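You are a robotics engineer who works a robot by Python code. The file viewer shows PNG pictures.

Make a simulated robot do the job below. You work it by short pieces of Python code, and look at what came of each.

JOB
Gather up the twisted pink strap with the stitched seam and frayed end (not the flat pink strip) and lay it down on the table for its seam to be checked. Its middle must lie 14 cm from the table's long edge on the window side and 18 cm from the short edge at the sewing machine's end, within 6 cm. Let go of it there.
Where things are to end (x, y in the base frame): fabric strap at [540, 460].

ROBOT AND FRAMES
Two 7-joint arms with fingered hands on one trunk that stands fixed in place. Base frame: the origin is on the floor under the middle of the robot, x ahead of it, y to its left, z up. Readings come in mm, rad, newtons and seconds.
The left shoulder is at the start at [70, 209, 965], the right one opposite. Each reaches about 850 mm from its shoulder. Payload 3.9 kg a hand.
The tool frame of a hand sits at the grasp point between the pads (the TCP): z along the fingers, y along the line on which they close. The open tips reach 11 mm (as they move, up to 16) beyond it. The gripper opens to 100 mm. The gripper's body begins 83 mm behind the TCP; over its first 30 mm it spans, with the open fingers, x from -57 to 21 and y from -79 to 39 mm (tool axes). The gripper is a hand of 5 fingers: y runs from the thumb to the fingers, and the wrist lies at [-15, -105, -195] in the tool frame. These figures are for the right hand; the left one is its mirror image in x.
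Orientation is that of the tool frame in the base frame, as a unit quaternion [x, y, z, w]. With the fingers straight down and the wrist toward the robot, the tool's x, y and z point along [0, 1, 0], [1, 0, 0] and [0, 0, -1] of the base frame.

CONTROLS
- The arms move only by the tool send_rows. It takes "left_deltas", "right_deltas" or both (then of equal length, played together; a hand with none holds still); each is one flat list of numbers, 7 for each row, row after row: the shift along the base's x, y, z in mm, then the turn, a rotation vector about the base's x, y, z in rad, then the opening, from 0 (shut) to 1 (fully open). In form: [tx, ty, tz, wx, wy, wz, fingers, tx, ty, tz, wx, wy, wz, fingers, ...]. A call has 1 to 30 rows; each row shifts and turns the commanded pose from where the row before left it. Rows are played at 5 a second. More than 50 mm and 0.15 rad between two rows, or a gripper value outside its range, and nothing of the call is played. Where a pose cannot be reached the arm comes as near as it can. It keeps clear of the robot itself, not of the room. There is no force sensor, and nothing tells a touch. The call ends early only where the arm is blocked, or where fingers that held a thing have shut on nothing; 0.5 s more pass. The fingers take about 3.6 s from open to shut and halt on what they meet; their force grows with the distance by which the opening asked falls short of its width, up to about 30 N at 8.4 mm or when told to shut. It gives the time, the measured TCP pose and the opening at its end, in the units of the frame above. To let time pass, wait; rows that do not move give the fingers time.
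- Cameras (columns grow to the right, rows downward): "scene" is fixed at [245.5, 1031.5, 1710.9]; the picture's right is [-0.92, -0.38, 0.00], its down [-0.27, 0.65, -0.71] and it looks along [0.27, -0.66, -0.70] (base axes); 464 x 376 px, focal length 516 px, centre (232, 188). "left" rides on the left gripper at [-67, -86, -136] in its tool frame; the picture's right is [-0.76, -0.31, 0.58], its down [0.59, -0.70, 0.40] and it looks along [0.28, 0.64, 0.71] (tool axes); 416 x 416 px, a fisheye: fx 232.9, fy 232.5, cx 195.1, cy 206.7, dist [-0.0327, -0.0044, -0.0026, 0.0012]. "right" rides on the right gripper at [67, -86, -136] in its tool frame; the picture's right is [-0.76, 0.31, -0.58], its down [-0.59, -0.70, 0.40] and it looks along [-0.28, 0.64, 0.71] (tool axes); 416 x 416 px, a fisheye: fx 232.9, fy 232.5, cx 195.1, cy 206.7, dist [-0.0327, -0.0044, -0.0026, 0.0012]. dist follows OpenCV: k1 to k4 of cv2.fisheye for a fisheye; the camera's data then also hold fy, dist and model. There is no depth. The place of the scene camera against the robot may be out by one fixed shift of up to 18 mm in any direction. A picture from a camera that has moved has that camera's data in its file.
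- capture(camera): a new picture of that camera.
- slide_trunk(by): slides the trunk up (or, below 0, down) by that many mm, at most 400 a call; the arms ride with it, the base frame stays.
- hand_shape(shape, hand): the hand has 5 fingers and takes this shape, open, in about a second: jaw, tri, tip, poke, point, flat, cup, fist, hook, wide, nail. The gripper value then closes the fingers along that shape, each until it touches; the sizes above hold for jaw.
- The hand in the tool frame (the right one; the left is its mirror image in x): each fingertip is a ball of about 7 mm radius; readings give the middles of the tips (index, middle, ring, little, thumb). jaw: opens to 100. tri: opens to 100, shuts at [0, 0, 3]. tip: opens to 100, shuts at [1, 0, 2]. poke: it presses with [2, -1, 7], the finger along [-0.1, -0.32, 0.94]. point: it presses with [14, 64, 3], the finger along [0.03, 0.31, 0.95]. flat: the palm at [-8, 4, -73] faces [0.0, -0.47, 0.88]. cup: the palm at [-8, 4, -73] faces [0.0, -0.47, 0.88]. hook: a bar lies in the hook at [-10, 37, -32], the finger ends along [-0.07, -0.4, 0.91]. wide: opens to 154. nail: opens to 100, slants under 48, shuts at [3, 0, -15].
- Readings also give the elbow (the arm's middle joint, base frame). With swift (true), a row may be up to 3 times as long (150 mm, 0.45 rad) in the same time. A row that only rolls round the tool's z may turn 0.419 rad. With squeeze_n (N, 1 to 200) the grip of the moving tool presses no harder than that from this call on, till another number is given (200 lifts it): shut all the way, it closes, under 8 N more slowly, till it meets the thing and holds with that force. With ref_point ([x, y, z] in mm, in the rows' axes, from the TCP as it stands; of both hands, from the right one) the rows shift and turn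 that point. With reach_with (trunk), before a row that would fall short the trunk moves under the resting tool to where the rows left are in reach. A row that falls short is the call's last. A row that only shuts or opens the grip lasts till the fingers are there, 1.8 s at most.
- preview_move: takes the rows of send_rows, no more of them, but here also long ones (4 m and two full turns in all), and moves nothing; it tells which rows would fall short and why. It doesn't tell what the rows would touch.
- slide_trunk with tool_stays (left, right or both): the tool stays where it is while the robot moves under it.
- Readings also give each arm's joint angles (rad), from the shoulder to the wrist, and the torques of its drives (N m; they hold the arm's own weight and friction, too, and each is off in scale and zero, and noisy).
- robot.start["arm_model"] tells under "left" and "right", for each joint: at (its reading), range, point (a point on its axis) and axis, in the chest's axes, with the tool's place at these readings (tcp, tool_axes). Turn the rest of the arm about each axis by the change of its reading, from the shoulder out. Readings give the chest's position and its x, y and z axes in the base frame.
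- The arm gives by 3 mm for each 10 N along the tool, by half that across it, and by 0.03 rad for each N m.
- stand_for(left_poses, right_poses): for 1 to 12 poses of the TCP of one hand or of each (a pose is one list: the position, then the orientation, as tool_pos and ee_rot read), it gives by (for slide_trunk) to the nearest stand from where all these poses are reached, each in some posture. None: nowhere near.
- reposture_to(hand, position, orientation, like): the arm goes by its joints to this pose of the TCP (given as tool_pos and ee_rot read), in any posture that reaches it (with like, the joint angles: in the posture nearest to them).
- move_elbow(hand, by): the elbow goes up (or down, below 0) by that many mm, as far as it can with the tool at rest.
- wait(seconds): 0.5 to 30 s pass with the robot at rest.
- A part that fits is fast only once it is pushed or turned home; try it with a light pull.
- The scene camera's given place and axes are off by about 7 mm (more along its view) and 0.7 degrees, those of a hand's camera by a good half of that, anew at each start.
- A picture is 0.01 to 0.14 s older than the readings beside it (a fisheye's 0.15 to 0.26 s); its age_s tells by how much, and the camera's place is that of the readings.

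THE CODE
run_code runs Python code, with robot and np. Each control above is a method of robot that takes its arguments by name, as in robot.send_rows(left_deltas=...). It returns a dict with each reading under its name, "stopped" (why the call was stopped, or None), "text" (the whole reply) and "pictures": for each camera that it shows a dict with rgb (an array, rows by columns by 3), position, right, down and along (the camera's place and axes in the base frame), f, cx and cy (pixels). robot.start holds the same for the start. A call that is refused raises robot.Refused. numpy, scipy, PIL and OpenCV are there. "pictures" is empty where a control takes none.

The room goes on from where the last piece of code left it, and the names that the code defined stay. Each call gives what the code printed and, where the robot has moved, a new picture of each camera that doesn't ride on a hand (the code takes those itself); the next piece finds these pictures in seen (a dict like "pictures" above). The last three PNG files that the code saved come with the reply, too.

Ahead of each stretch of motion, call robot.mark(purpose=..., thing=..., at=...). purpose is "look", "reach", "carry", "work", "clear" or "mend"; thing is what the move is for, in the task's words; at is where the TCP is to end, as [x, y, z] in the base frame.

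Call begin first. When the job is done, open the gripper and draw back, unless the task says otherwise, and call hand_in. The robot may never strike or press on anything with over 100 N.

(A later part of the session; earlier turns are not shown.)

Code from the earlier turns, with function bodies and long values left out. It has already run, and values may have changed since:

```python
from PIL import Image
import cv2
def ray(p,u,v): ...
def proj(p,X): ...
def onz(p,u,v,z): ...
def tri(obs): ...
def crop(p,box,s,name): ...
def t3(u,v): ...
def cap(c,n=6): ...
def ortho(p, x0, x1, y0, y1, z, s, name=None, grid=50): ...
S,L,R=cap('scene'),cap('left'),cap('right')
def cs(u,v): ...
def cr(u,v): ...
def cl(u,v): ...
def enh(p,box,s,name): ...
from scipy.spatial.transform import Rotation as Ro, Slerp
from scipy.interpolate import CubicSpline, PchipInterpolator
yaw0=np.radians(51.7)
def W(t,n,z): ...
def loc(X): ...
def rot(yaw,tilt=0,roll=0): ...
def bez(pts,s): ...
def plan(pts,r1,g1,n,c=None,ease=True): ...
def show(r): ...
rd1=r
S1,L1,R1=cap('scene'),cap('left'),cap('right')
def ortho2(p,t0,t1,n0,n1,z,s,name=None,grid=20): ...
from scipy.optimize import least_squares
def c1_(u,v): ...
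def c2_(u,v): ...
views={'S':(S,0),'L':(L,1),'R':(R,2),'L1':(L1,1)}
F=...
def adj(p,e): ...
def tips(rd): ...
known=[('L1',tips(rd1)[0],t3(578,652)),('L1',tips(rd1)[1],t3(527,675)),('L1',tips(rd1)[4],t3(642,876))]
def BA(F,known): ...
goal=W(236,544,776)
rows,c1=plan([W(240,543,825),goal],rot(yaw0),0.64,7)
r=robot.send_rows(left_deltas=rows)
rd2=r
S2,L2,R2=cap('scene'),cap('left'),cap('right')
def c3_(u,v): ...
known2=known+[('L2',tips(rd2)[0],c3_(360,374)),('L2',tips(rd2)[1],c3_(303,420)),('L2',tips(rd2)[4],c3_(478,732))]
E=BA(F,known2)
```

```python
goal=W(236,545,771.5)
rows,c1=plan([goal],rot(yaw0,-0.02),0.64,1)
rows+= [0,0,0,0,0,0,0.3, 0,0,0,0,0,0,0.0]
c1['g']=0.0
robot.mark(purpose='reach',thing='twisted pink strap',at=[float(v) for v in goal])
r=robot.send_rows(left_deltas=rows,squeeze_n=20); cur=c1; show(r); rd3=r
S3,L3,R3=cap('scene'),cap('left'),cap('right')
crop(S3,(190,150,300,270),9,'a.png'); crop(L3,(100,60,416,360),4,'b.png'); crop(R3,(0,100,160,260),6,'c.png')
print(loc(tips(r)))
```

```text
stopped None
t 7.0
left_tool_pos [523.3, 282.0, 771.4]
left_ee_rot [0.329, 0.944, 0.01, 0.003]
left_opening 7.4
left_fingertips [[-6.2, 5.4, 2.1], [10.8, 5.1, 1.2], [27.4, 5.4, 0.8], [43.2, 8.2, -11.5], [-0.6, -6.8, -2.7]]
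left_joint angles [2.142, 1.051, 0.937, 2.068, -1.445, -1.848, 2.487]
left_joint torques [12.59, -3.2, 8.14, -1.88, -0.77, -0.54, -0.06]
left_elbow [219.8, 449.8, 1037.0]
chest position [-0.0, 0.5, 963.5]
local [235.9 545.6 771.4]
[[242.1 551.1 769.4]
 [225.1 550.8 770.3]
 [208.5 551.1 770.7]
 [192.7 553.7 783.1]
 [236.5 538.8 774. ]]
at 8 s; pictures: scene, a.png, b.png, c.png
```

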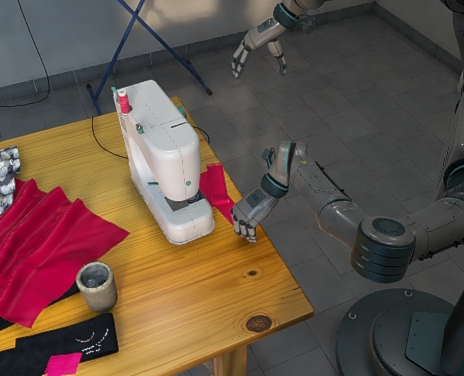

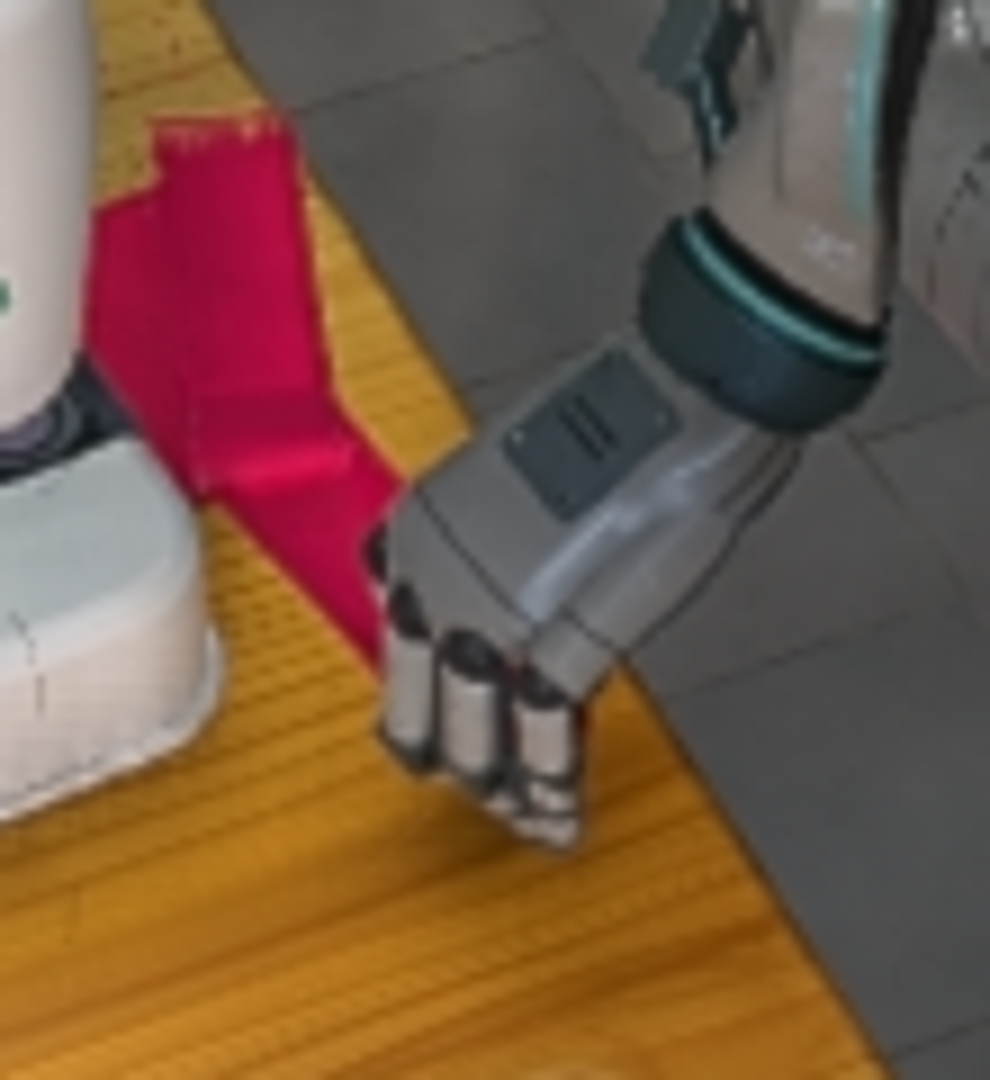

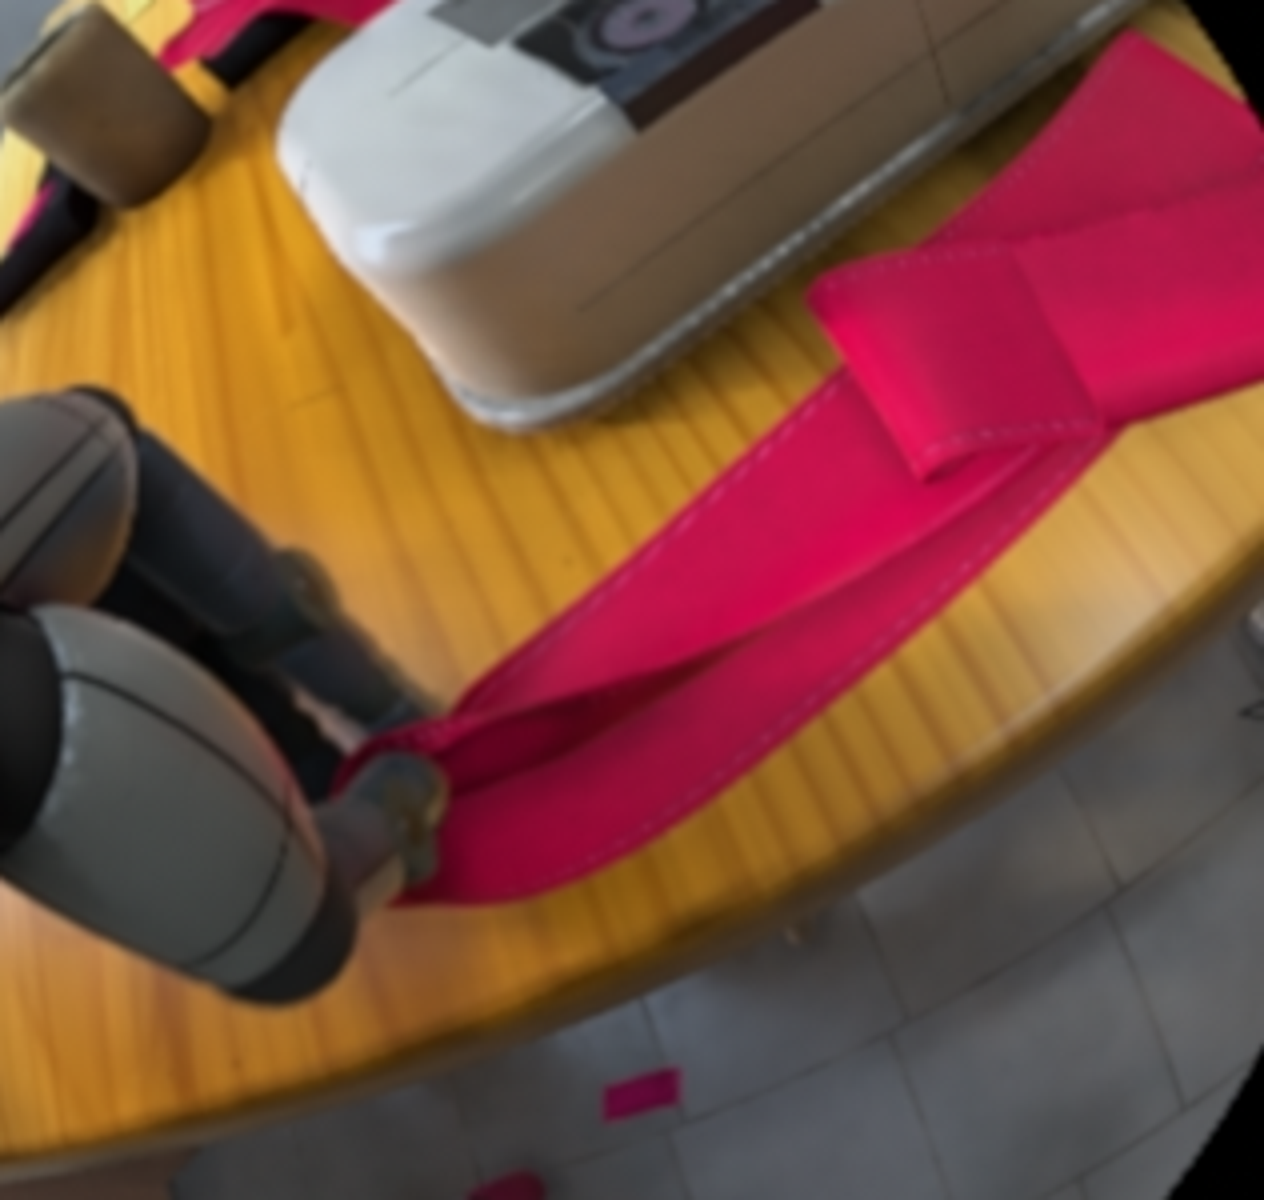

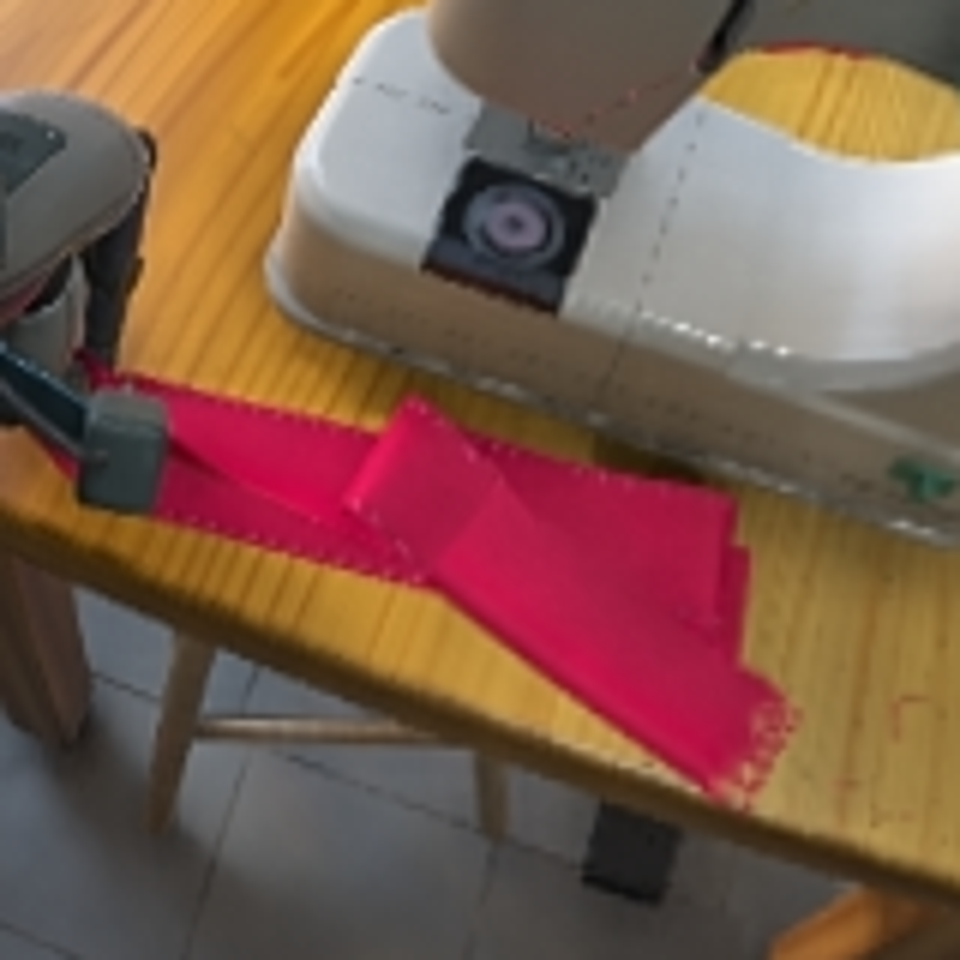

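```python
rows,c1=plan([W(236,548,860),W(220,560,1000)],rot(yaw0,-0.02),0.0,10)
for yw,tl in ((yaw0,0),(yaw0,-0.5),(np.radians(35),0),(np.radians(35),-0.4)):
    r2,c2=plan([W(200,575,1300),W(150,680,1370)],rot(yw,tl),0.0,14,c1)
    print(yw,tl,robot.preview_move(left_deltas=rows+r2)['text'])
```

```text
0.9023352232810684 0 left hand would fall short: row 18, 19, 20, 21, 22, 23, 24 (row 18: the arm is stretched; short by 11.0 mm and 0.0 rad; the last pose is in reach with the trunk moved by 200.0 mm; with reach_with the robot looks for a place from which the rows are in reach)
left fingertips at the last pose, as now bent (base frame): [[550.0, 441.0, 1368.0], [532.0, 448.0, 1367.0], [518.0, 457.0, 1369.0], [507.0, 469.0, 1383.0], [538.0, 435.0, 1372.0]]
0.9023352232810684 -0.5 left hand would fall short: row 23 (row 23: the arm is stretched; short by 9.0 mm and 0.0 rad; the last pose is in reach with the trunk moved by 100.0 mm; with reach_with the robot looks for a place from which the rows are in reach)
left fingertips at the last pose, as now bent (base frame): [[550.0, 441.0, 1372.0], [532.0, 449.0, 1368.0], [519.0, 458.0, 1369.0], [503.0, 464.0, 1383.0], [538.0, 435.0, 1370.0]]
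0.6108652381980153 0 left hand would fall short: row 18, 19, 20, 21, 22, 23, 24 (row 18: the arm is stretched; short by 5.0 mm and 0.0 rad; the last pose is in reach with the trunk moved by 200.0 mm; with reach_with the robot looks for a place from which the rows are in reach)
left fingertips at the last pose, as now bent (base frame): [[550.0, 438.0, 1368.0], [534.0, 450.0, 1367.0], [524.0, 463.0, 1369.0], [517.0, 477.0, 1383.0], [537.0, 436.0, 1372.0]]
0.6108652381980153 -0.4 left hand would fall short: row 22, 23, 24 (row 22: the arm is stretched; short by 19.0 mm and 0.035 rad; the last pose is in reach with the trunk moved by 100.0 mm; with reach_with the robot looks for a place from which the rows are in reach)
left fingertips at the last pose, as now bent (base frame): [[550.0, 438.0, 1371.0], [535.0, 451.0, 1368.0], [524.0, 463.0, 1369.0], [512.0, 474.0, 1383.0], [536.0, 436.0, 1370.0]]
at 8 s; pictures: scene
```

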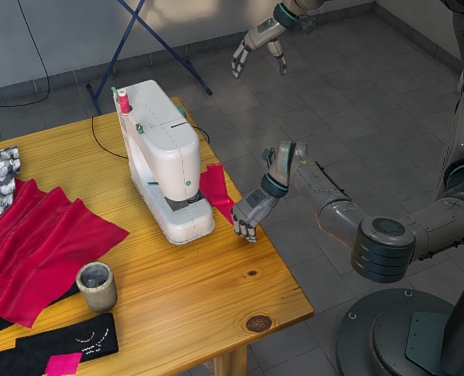

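```python
rows,c1=plan([W(236,548,860),W(222,560,1000)],rot(yaw0,-0.1),0.0,11)
robot.mark(purpose='carry',thing='twisted pink strap',at=[540,460,790])
r=robot.send_rows(left_deltas=rows); cur=c1; show(r)
def look(n=4):
    global Sx,Lx,Rx
    Sx,Lx,Rx=cap('scene',n),cap('left',n),cap('right',n)
    crop(Sx,(60,0,400,376),3,'a.png'); crop(Lx,(0,0,416,416),3,'b.png'); crop(Rx,(0,0,260,300),4,'c.png')
look(2)
```

```text
stopped None
t 10.4
left_tool_pos [522.2, 301.8, 999.8]
left_ee_rot [0.329, 0.943, 0.047, 0.015]
left_opening 0.9
left_fingertips [[-8.3, 7.0, 1.2], [10.8, 0.0, 2.9], [26.7, 0.6, 0.5], [42.7, 2.8, -13.1], [-2.1, -3.8, -1.9]]
left_joint angles [2.519, 0.976, 1.087, 1.852, -0.951, -2.255, 2.351]
left_joint torques [12.57, -3.93, 7.21, -3.51, -0.91, -0.62, 0.01]
left_elbow [185.4, 435.7, 1103.9]
chest position [-0.5, 0.2, 966.3]
local [222.8 560.5 999.8]
at 11 s; pictures: scene, a.png, b.png, c.png
```

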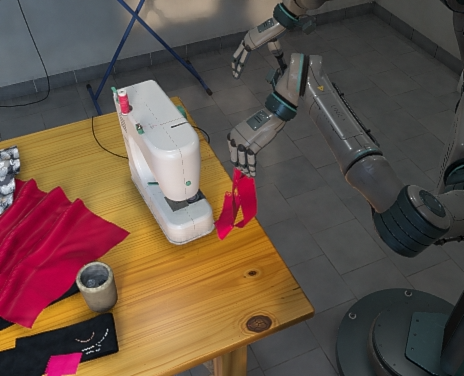

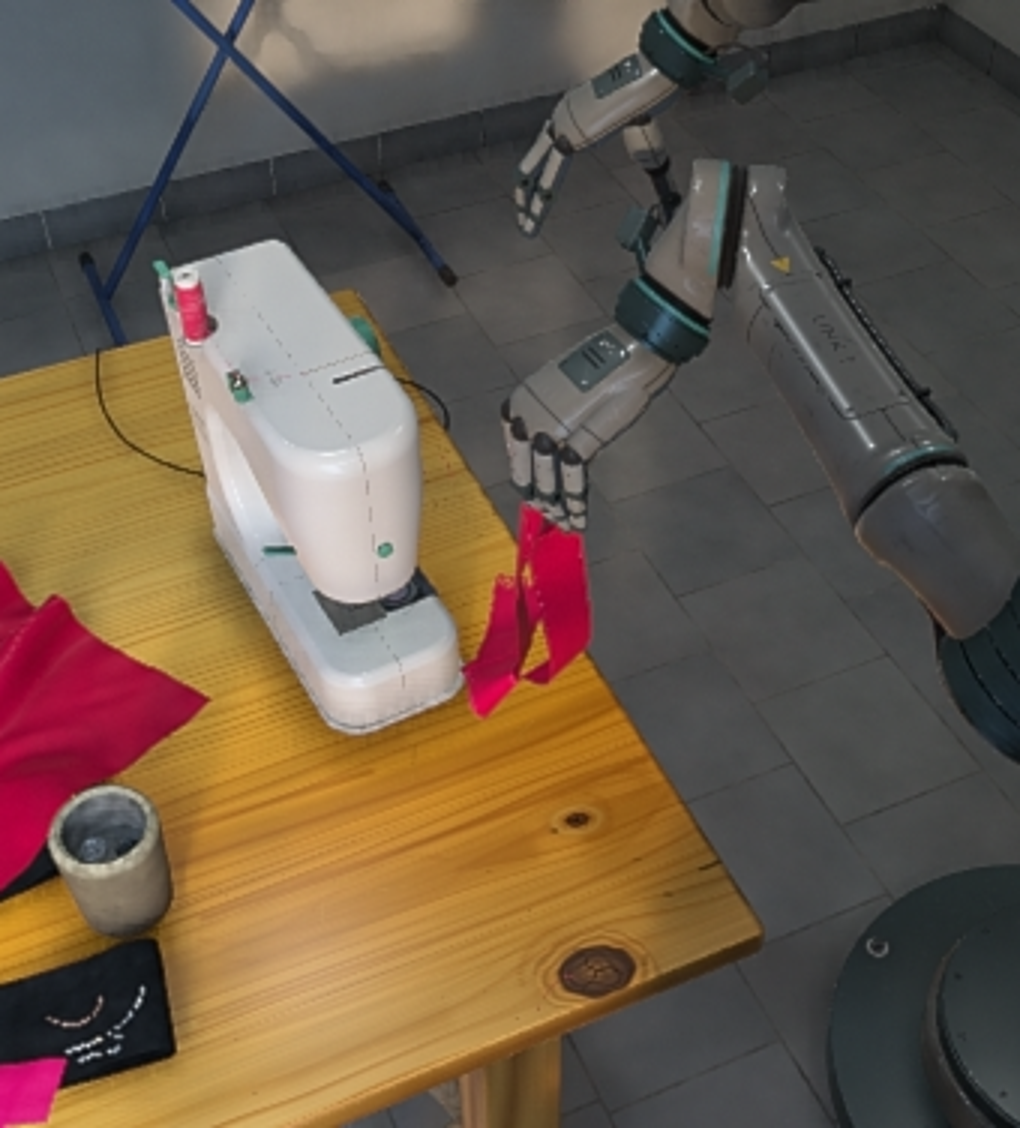

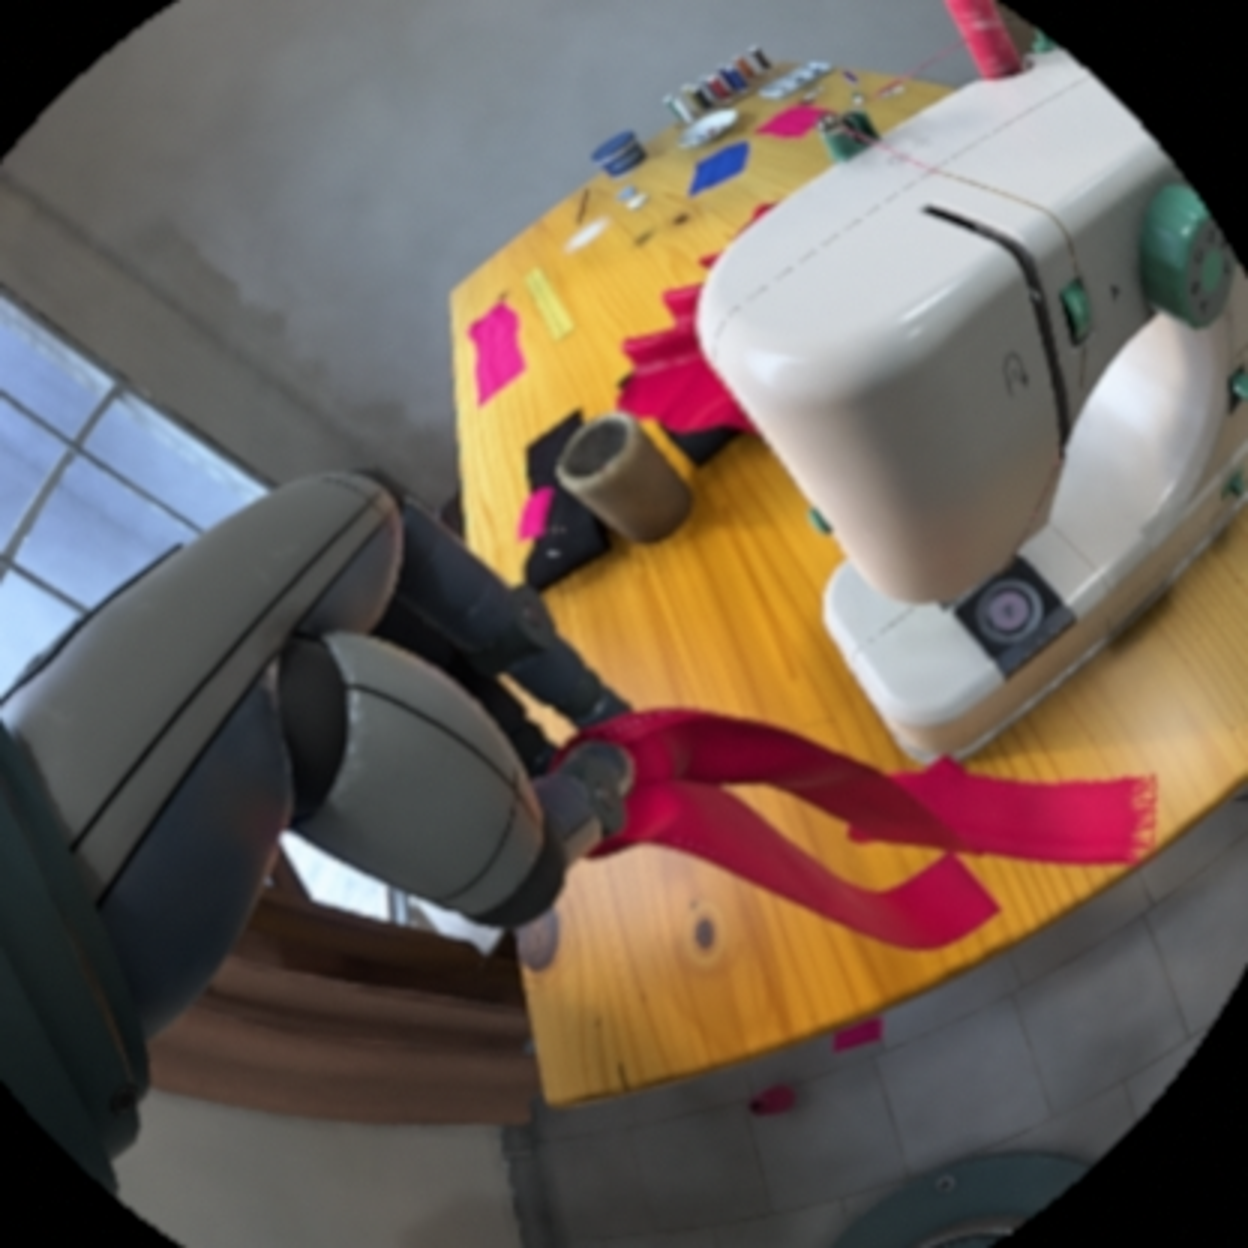

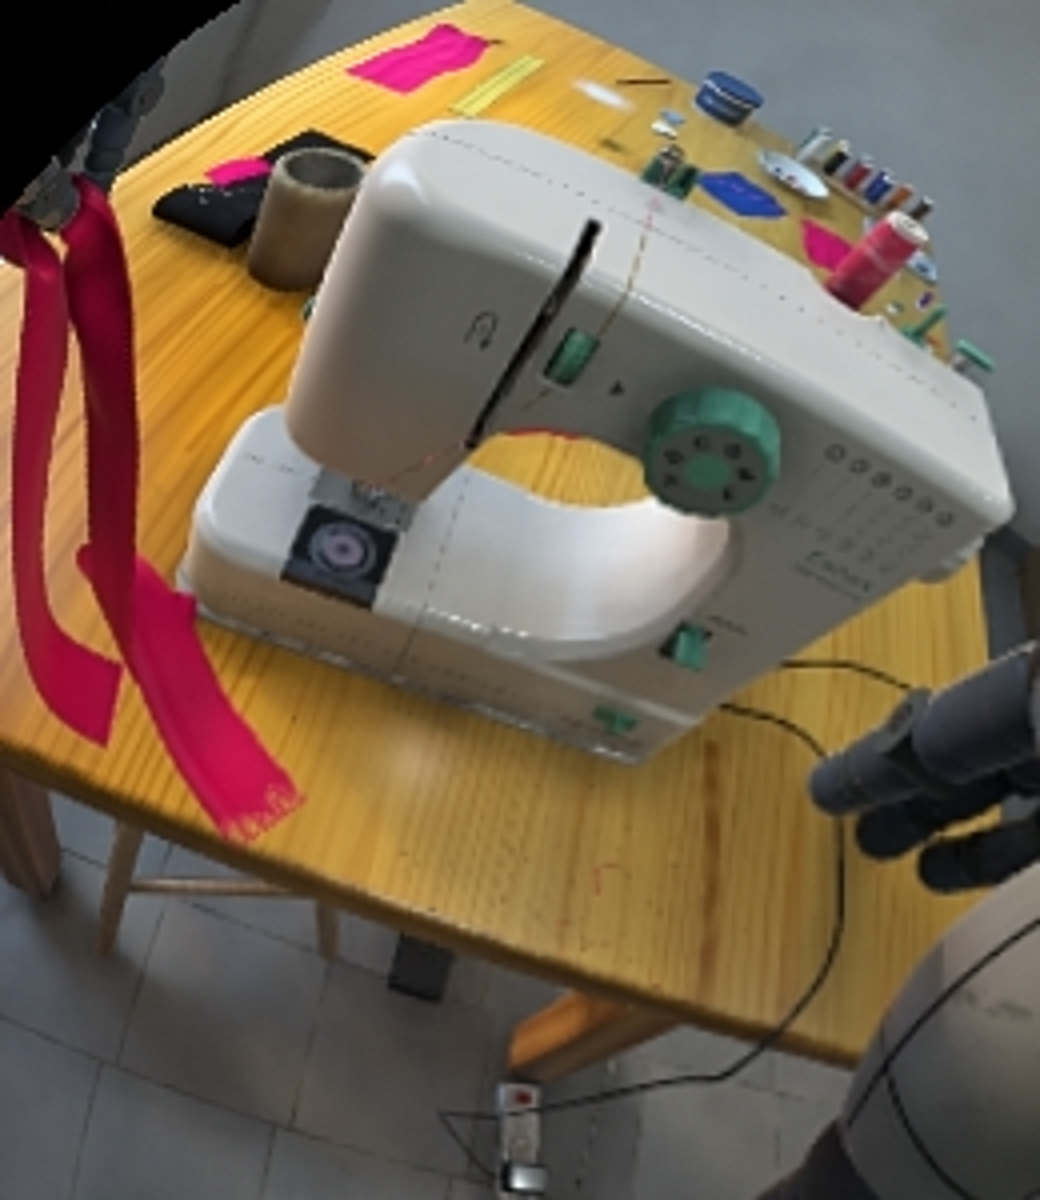

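```python
for yw,tl in ((yaw0,-0.6),(yaw0,-0.75),(np.radians(40),-0.7)):
    r2,c2=plan([W(215,565,1250),W(200,590,1360),W(160,660,1365)],rot(yw,tl),0.0,22)
    print(yw,tl,robot.preview_move(left_deltas=r2)['text'], np.linalg.norm(np.array(r2).reshape(-1,7)[:,:3],axis=1).round())
```

```text
0.9023352232810684 -0.6 every row is in reach
left fingertips at the last pose, as now bent (base frame): [[545.0, 419.0, 1367.0], [528.0, 428.0, 1363.0], [514.0, 436.0, 1364.0], [498.0, 441.0, 1377.0], [534.0, 414.0, 1364.0]] [15. 20. 24. 26. 28. 29. 29. 29. 27. 26. 24. 21. 19. 17. 15. 13. 11. 10.
  9.  8.  6.  5.]
0.9023352232810684 -0.75 every row is in reach
left fingertips at the last pose, as now bent (base frame): [[545.0, 419.0, 1368.0], [528.0, 428.0, 1363.0], [514.0, 436.0, 1364.0], [497.0, 440.0, 1376.0], [534.0, 414.0, 1364.0]] [15. 20. 24. 26. 28. 29. 29. 29. 27. 26. 24. 21. 19. 17. 15. 13. 11. 10.
  9.  8.  6.  5.]
0.6981317007977318 -0.7 every row is in reach
left fingertips at the last pose, as now bent (base frame): [[545.0, 417.0, 1368.0], [530.0, 429.0, 1363.0], [518.0, 440.0, 1364.0], [502.0, 447.0, 1376.0], [533.0, 415.0, 1364.0]] [15. 20. 24. 26. 28. 29. 29. 29. 27. 26. 24. 21. 19. 17. 15. 13. 11. 10.
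  9.  8.  6.  5.]
at 11 s; pictures: scene
```

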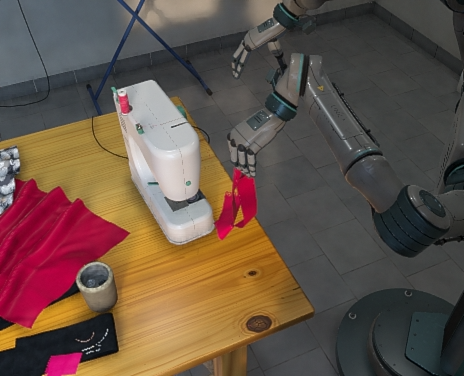

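```python
for yw in (15,25,35):
    rows,c1=plan([W(215,570,1200),np.array([540,345,1365.])],rot(np.radians(yw),-0.65),0.0,18)
    tx=robot.preview_move(left_deltas=rows)['text']; print(yw,tx)
    if tx.startswith('every row'): break
if tx.startswith('every row'):
    robot.mark(purpose='carry',thing='twisted pink strap',at=[540,460,790])
    r=robot.send_rows(left_deltas=rows); cur=c1; show(r); look(1)
```

```text
15 every row is in reach
left fingertips at the last pose, as now bent (base frame): [[549.0, 339.0, 1368.0], [540.0, 356.0, 1363.0], [534.0, 371.0, 1364.0], [523.0, 385.0, 1377.0], [537.0, 342.0, 1364.0]]
stopped None
t 14.7
left_tool_pos [541.2, 344.4, 1364.0]
left_ee_rot [0.577, 0.752, 0.252, 0.195]
left_opening 0.9
left_fingertips [[-8.3, 7.0, 1.2], [10.8, 0.0, 2.9], [26.7, 0.6, 0.5], [42.7, 2.8, -13.1], [-2.1, -3.8, -1.9]]
left_joint angles [2.613, 0.744, 1.614, 1.054, -1.363, -1.761, 0.972]
left_joint torques [9.97, -4.91, 3.86, -0.91, -0.66, 0.58, -0.03]
left_elbow [185.9, 381.9, 1163.7]
chest position [-0.6, -0.0, 965.9]
local [ 211.3  605.7 1364. ]
at 15 s; pictures: scene, a.png, b.png, c.png
```

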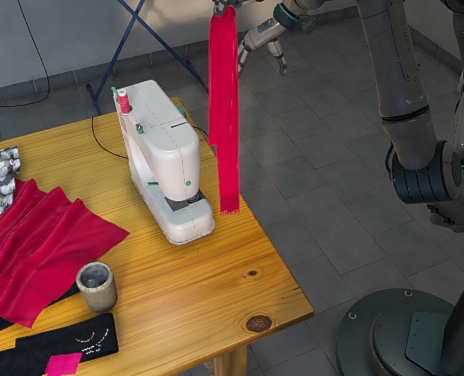

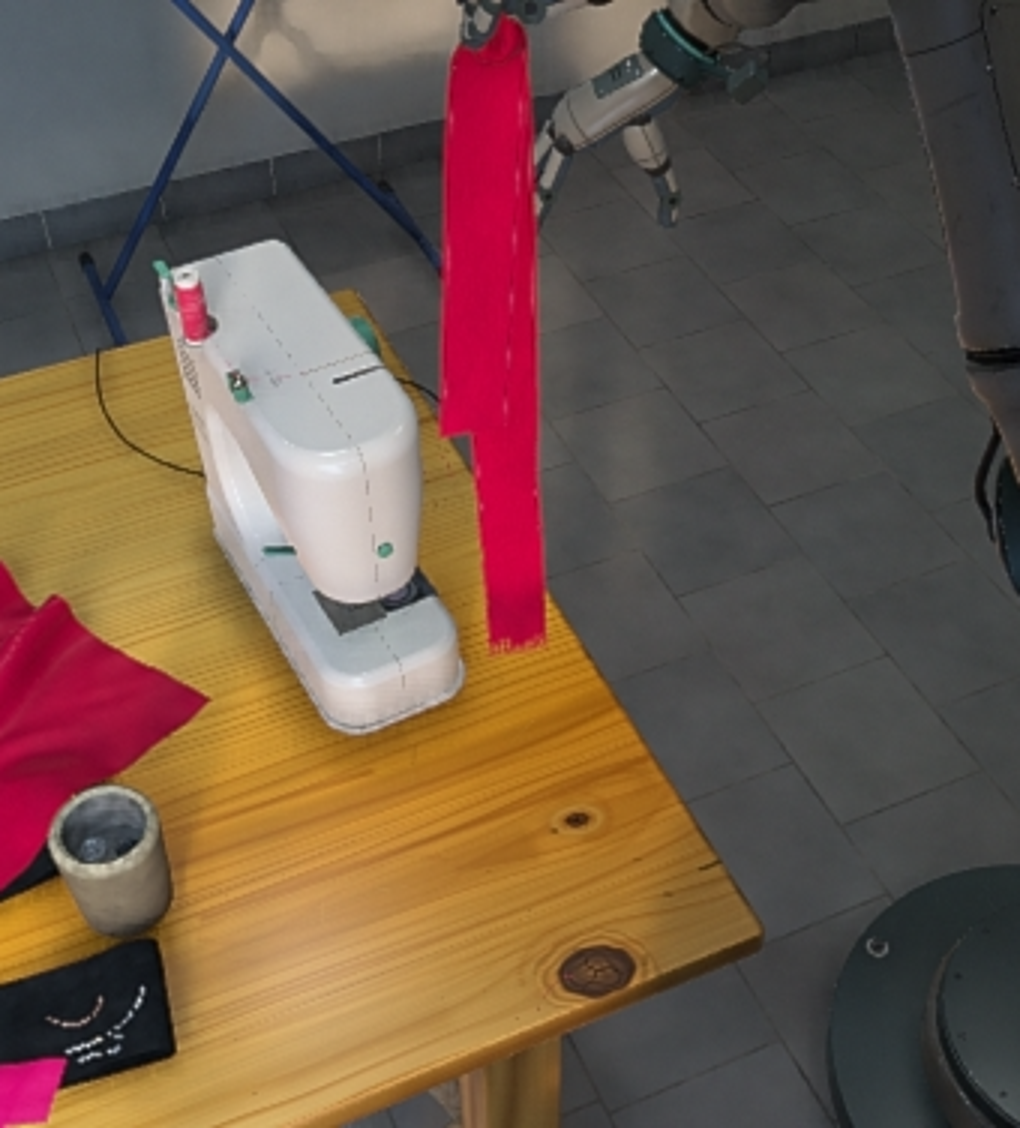

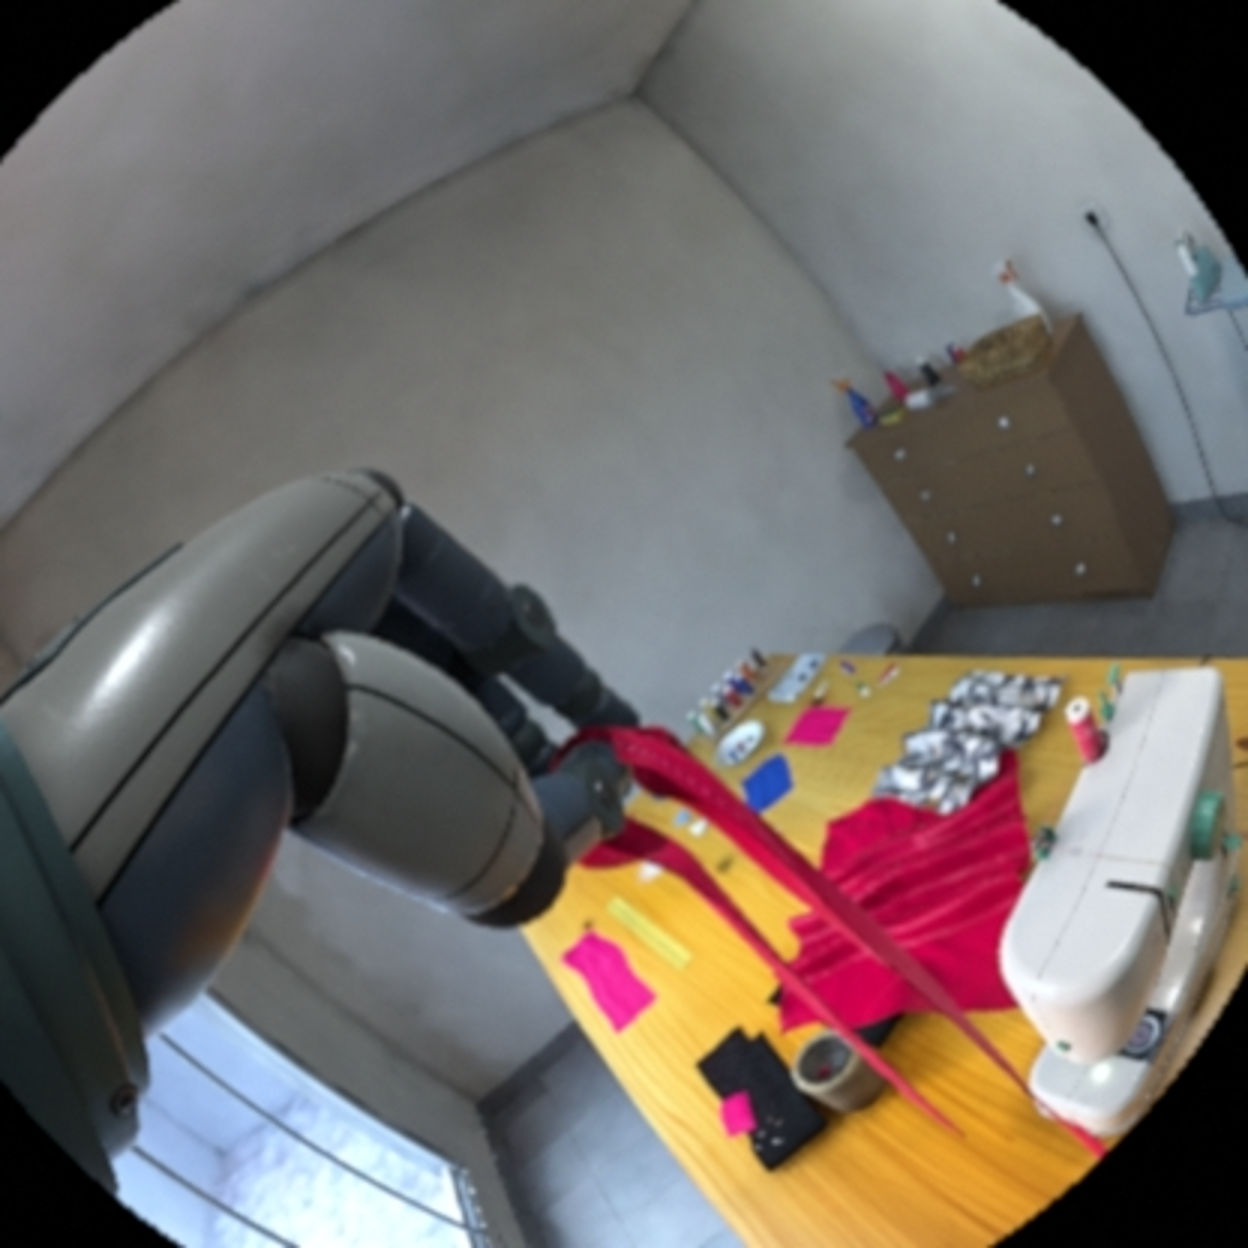

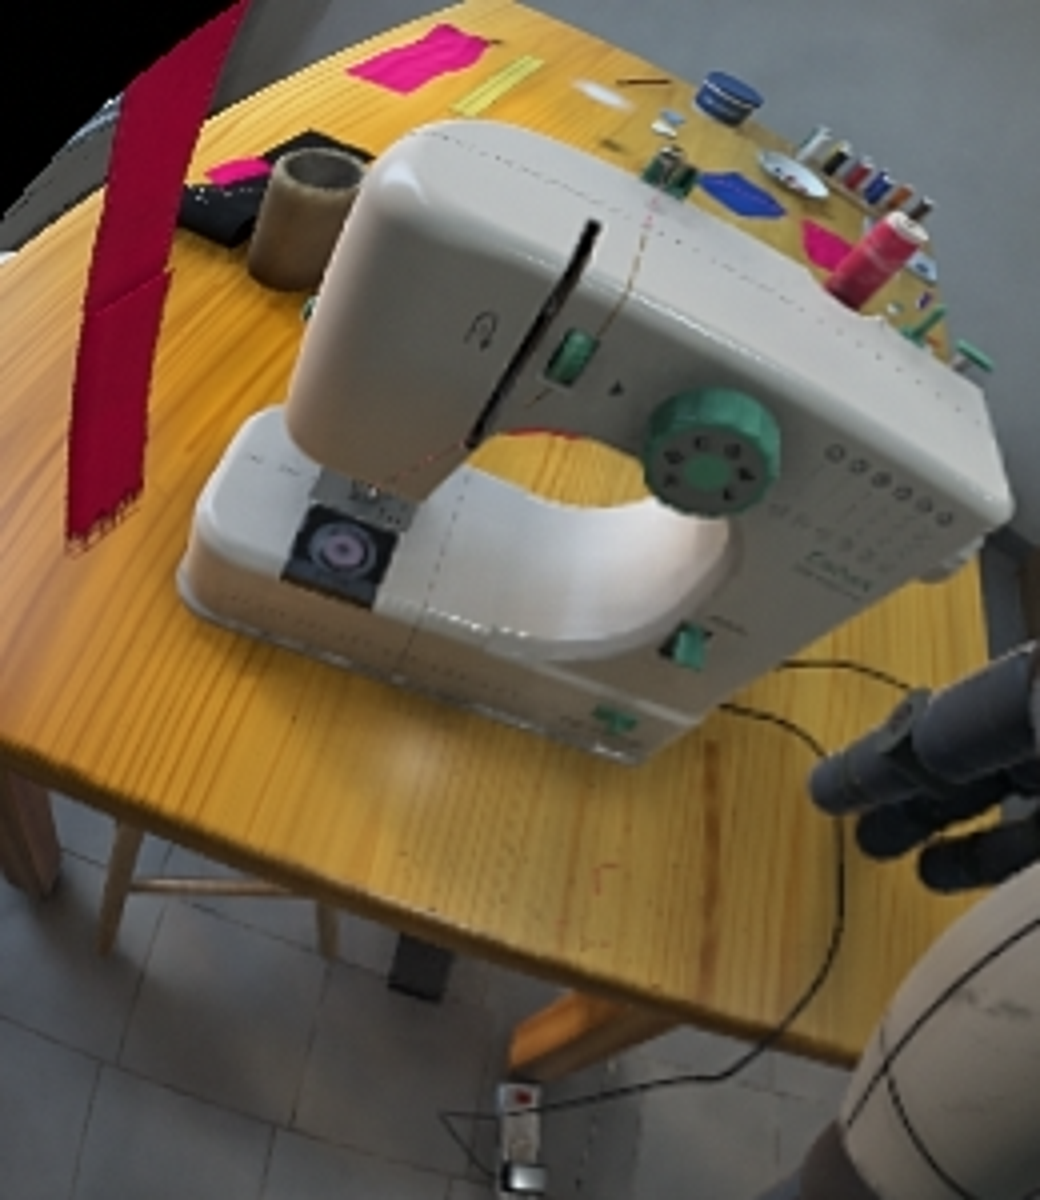

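```python
look(1)
def sa(u,v): return (60+(u+.5)/3-.5,(v+.5)/3-.5)
def ra(u,v): return ((u+.5)/4-.5,(v+.5)/4-.5)
Sa,Ra=adj(Sx,E[0]),adj(Rx,E[2])
print(tri([(Sa,*sa(489,651)),(Ra,*ra(142,505))]),tri([(Sa,*sa(546,647)),(Ra,*ra(66,555))]))
print(tri([(Sa,*sa(475,432)),(adj(Lx,E[1]),*t3(945,1120))]))
```

```text
(array([575. , 302.7, 828. ]), [3.2, 3.2]) (array([533.6, 284.9, 830.1]), [2.2, 2.2])
(array([ 548.9,  356.9, 1094.1]), [2.7, 2.7])
at 18 s; pictures: a.png, b.png, c.png
```

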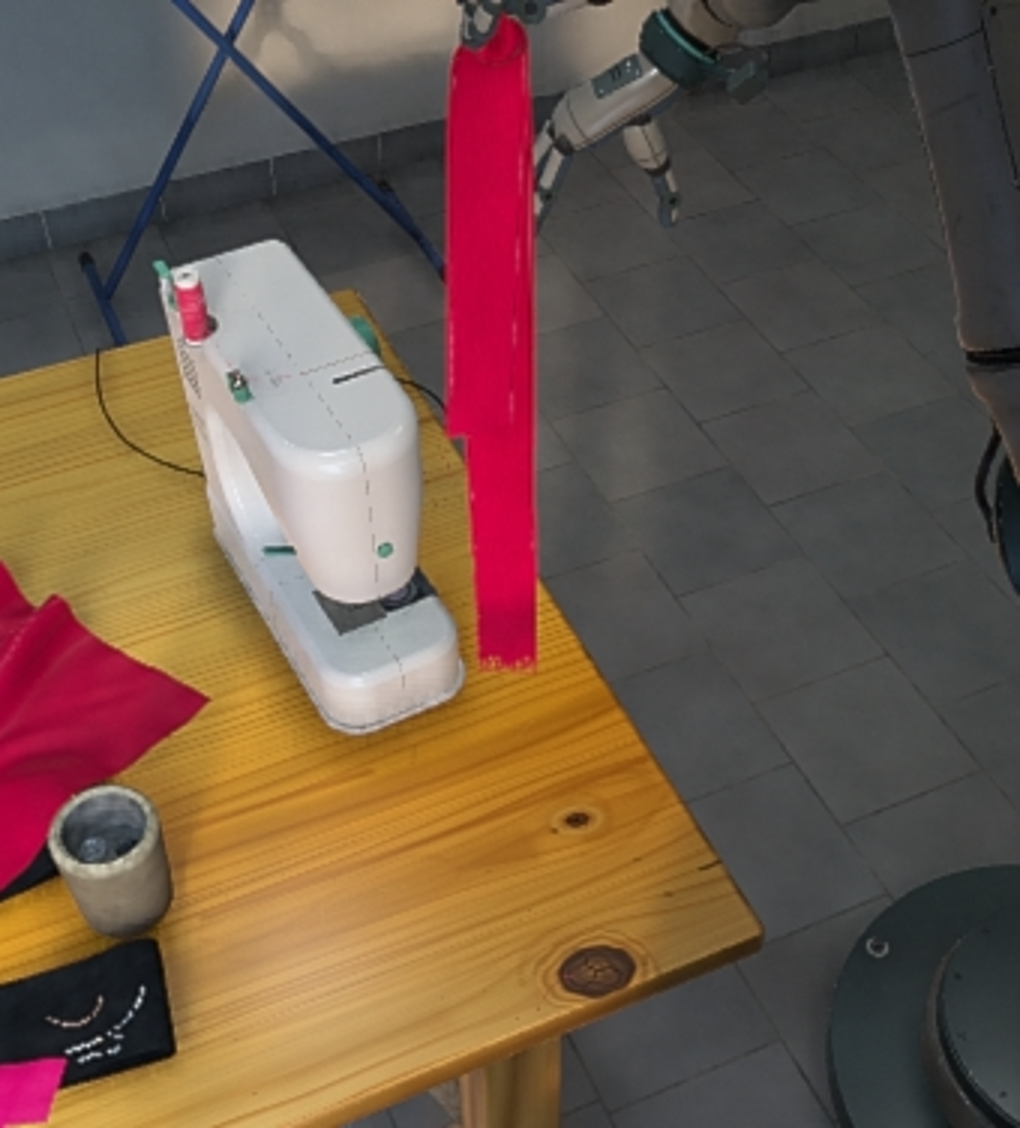

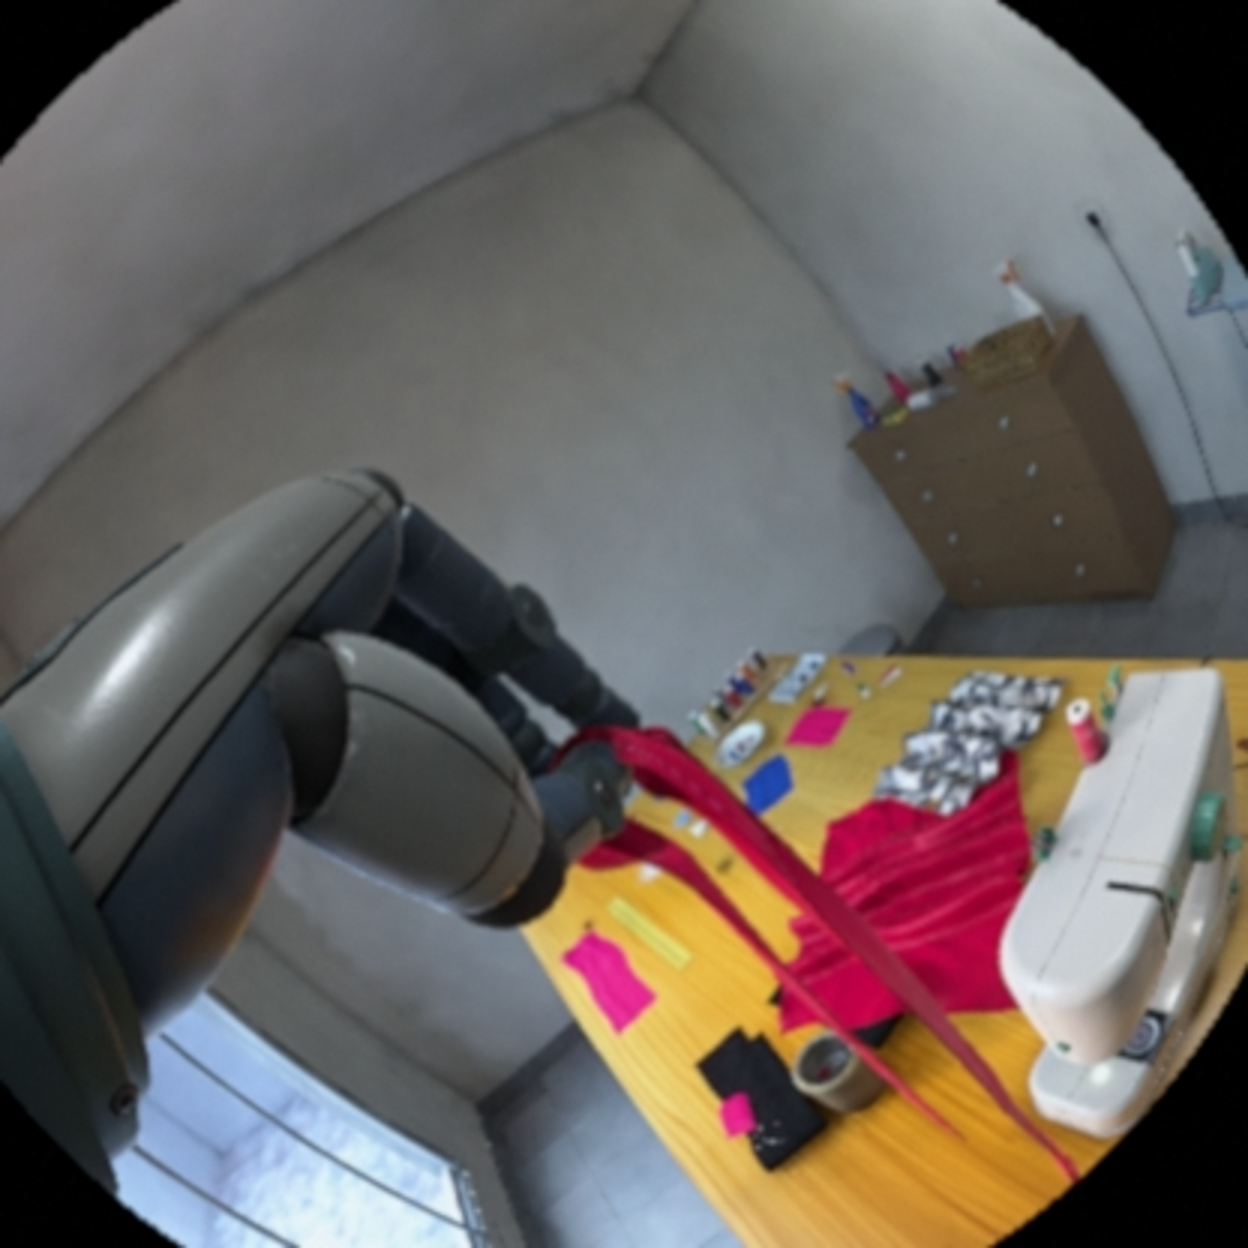

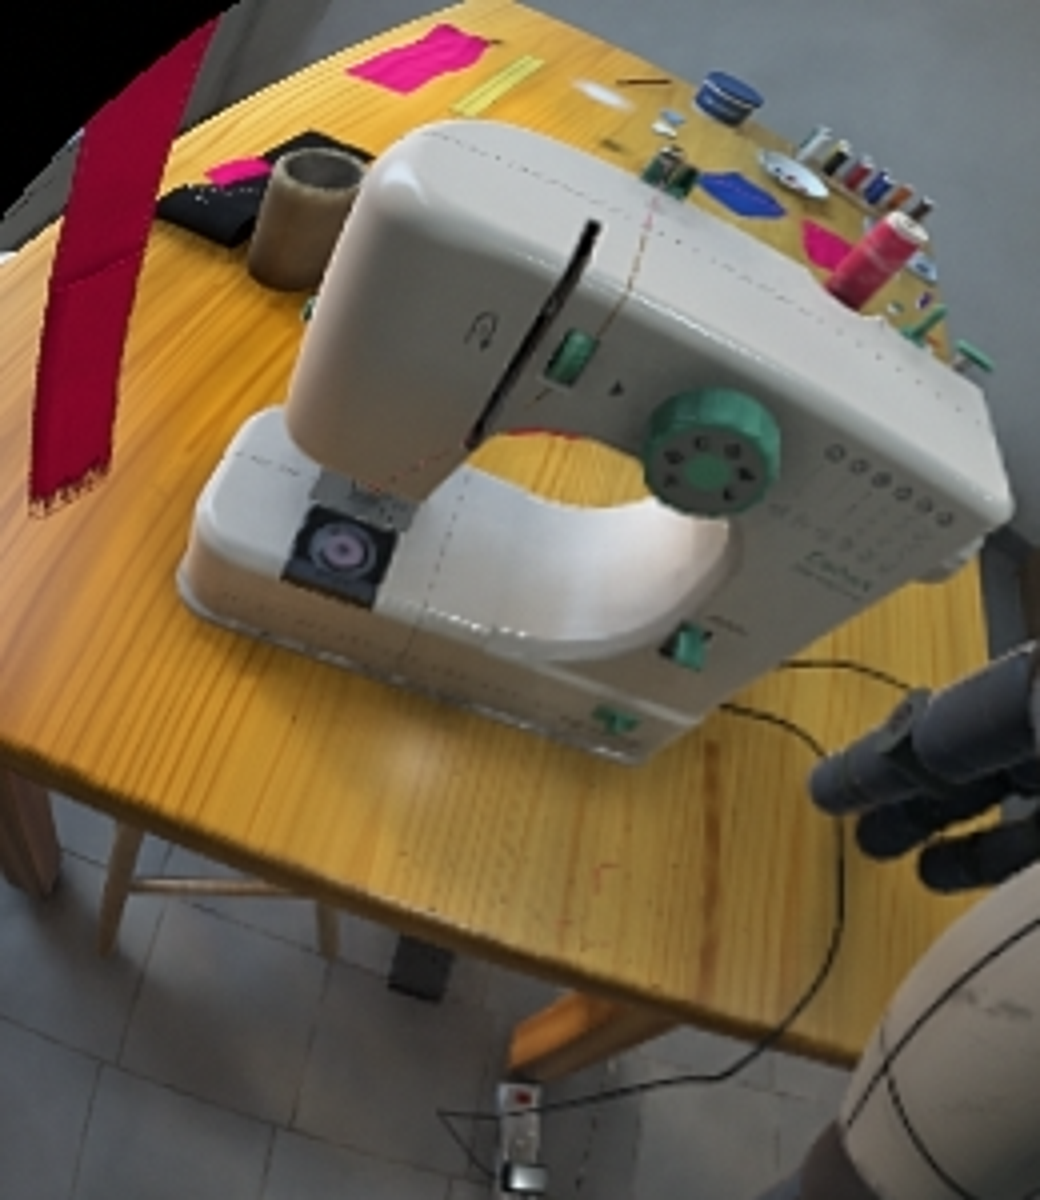

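```python
def plan2(pts,r1,g1,n,c=None,k=0.5):
    c=c or cur; Pts=np.array([c['p']]+list(pts),float); d=np.r_[0,np.cumsum(np.linalg.norm(np.diff(Pts,axis=0),axis=1))]
    f=PchipInterpolator(d/d[-1],Pts); rows=[]; p=c['p']; r=c['r']; dv=(r1*c['r'].inv()).as_rotvec()
    for i in range(1,n+1):
        u=i/n; s=(1-k)*u+k*(3*u*u-2*u**3)
        q=f(s); rr=Ro.from_rotvec(dv*s)*c['r']
        rows+=list(q-p)+list((rr*r.inv()).as_rotvec())+[c['g']+(g1-c['g'])*u]; p,r=q,rr
    return [float(x) for x in rows],{'p':p,'r':r,'g':g1}
ra_,ca=plan2([[532,353,1328],[528,372,1296]],rot(np.radians(0),-0.62),0.0,5,k=0)
rb_,cb=plan2([[548,607,1062]],rot(np.radians(-3),-0.4),0.0,18,c=ca,k=0.3)
tx=robot.preview_move(left_deltas=ra_+rb_)['text']; print(tx)
rc_,cc=plan2([[532,328,778]],rot(np.radians(0),-0.05),0.0,6,c=cb)
tx2=robot.preview_move(left_deltas=ra_+rb_+rc_)['text']; print(tx2)
if tx2.startswith('every row'):
    robot.mark(purpose='carry',thing='twisted pink strap',at=[532,328,778])
    r=robot.send_rows(left_deltas=ra_+rb_); cur=cb; show(r); look(1)
    ortho(adj(Sx,E[0]),350,750,220,720,761,2.2,'c.png')
```

```text
every row is in reach
left fingertips at the last pose, as now bent (base frame): [[555.0, 598.0, 1063.0], [551.0, 618.0, 1060.0], [550.0, 634.0, 1061.0], [548.0, 650.0, 1075.0], [544.0, 605.0, 1062.0]]
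every row is in reach
left fingertips at the last pose, as now bent (base frame): [[540.0, 320.0, 776.0], [534.0, 339.0, 775.0], [533.0, 355.0, 777.0], [534.0, 371.0, 791.0], [529.0, 326.0, 780.0]]
stopped None
t 25.8
left_tool_pos [548.8, 608.6, 1061.8]
left_ee_rot [0.711, 0.675, 0.137, 0.143]
left_opening 0.8
left_fingertips [[-8.3, 7.0, 1.2], [10.8, 0.2, 2.5], [26.7, 0.6, 0.5], [42.7, 2.8, -13.1], [-2.1, -3.8, -1.9]]
left_joint angles [2.155, 1.389, 1.655, 1.037, -0.984, -1.457, -0.002]
left_joint torques [10.14, -8.75, 6.59, 2.06, 0.31, 0.76, -0.08]
left_elbow [134.7, 488.2, 1008.3]
chest position [-0.5, -0.5, 964.6]
local [  53.5  817.7 1061.8]
at 26 s; pictures: scene, a.png, b.png, c.png
```

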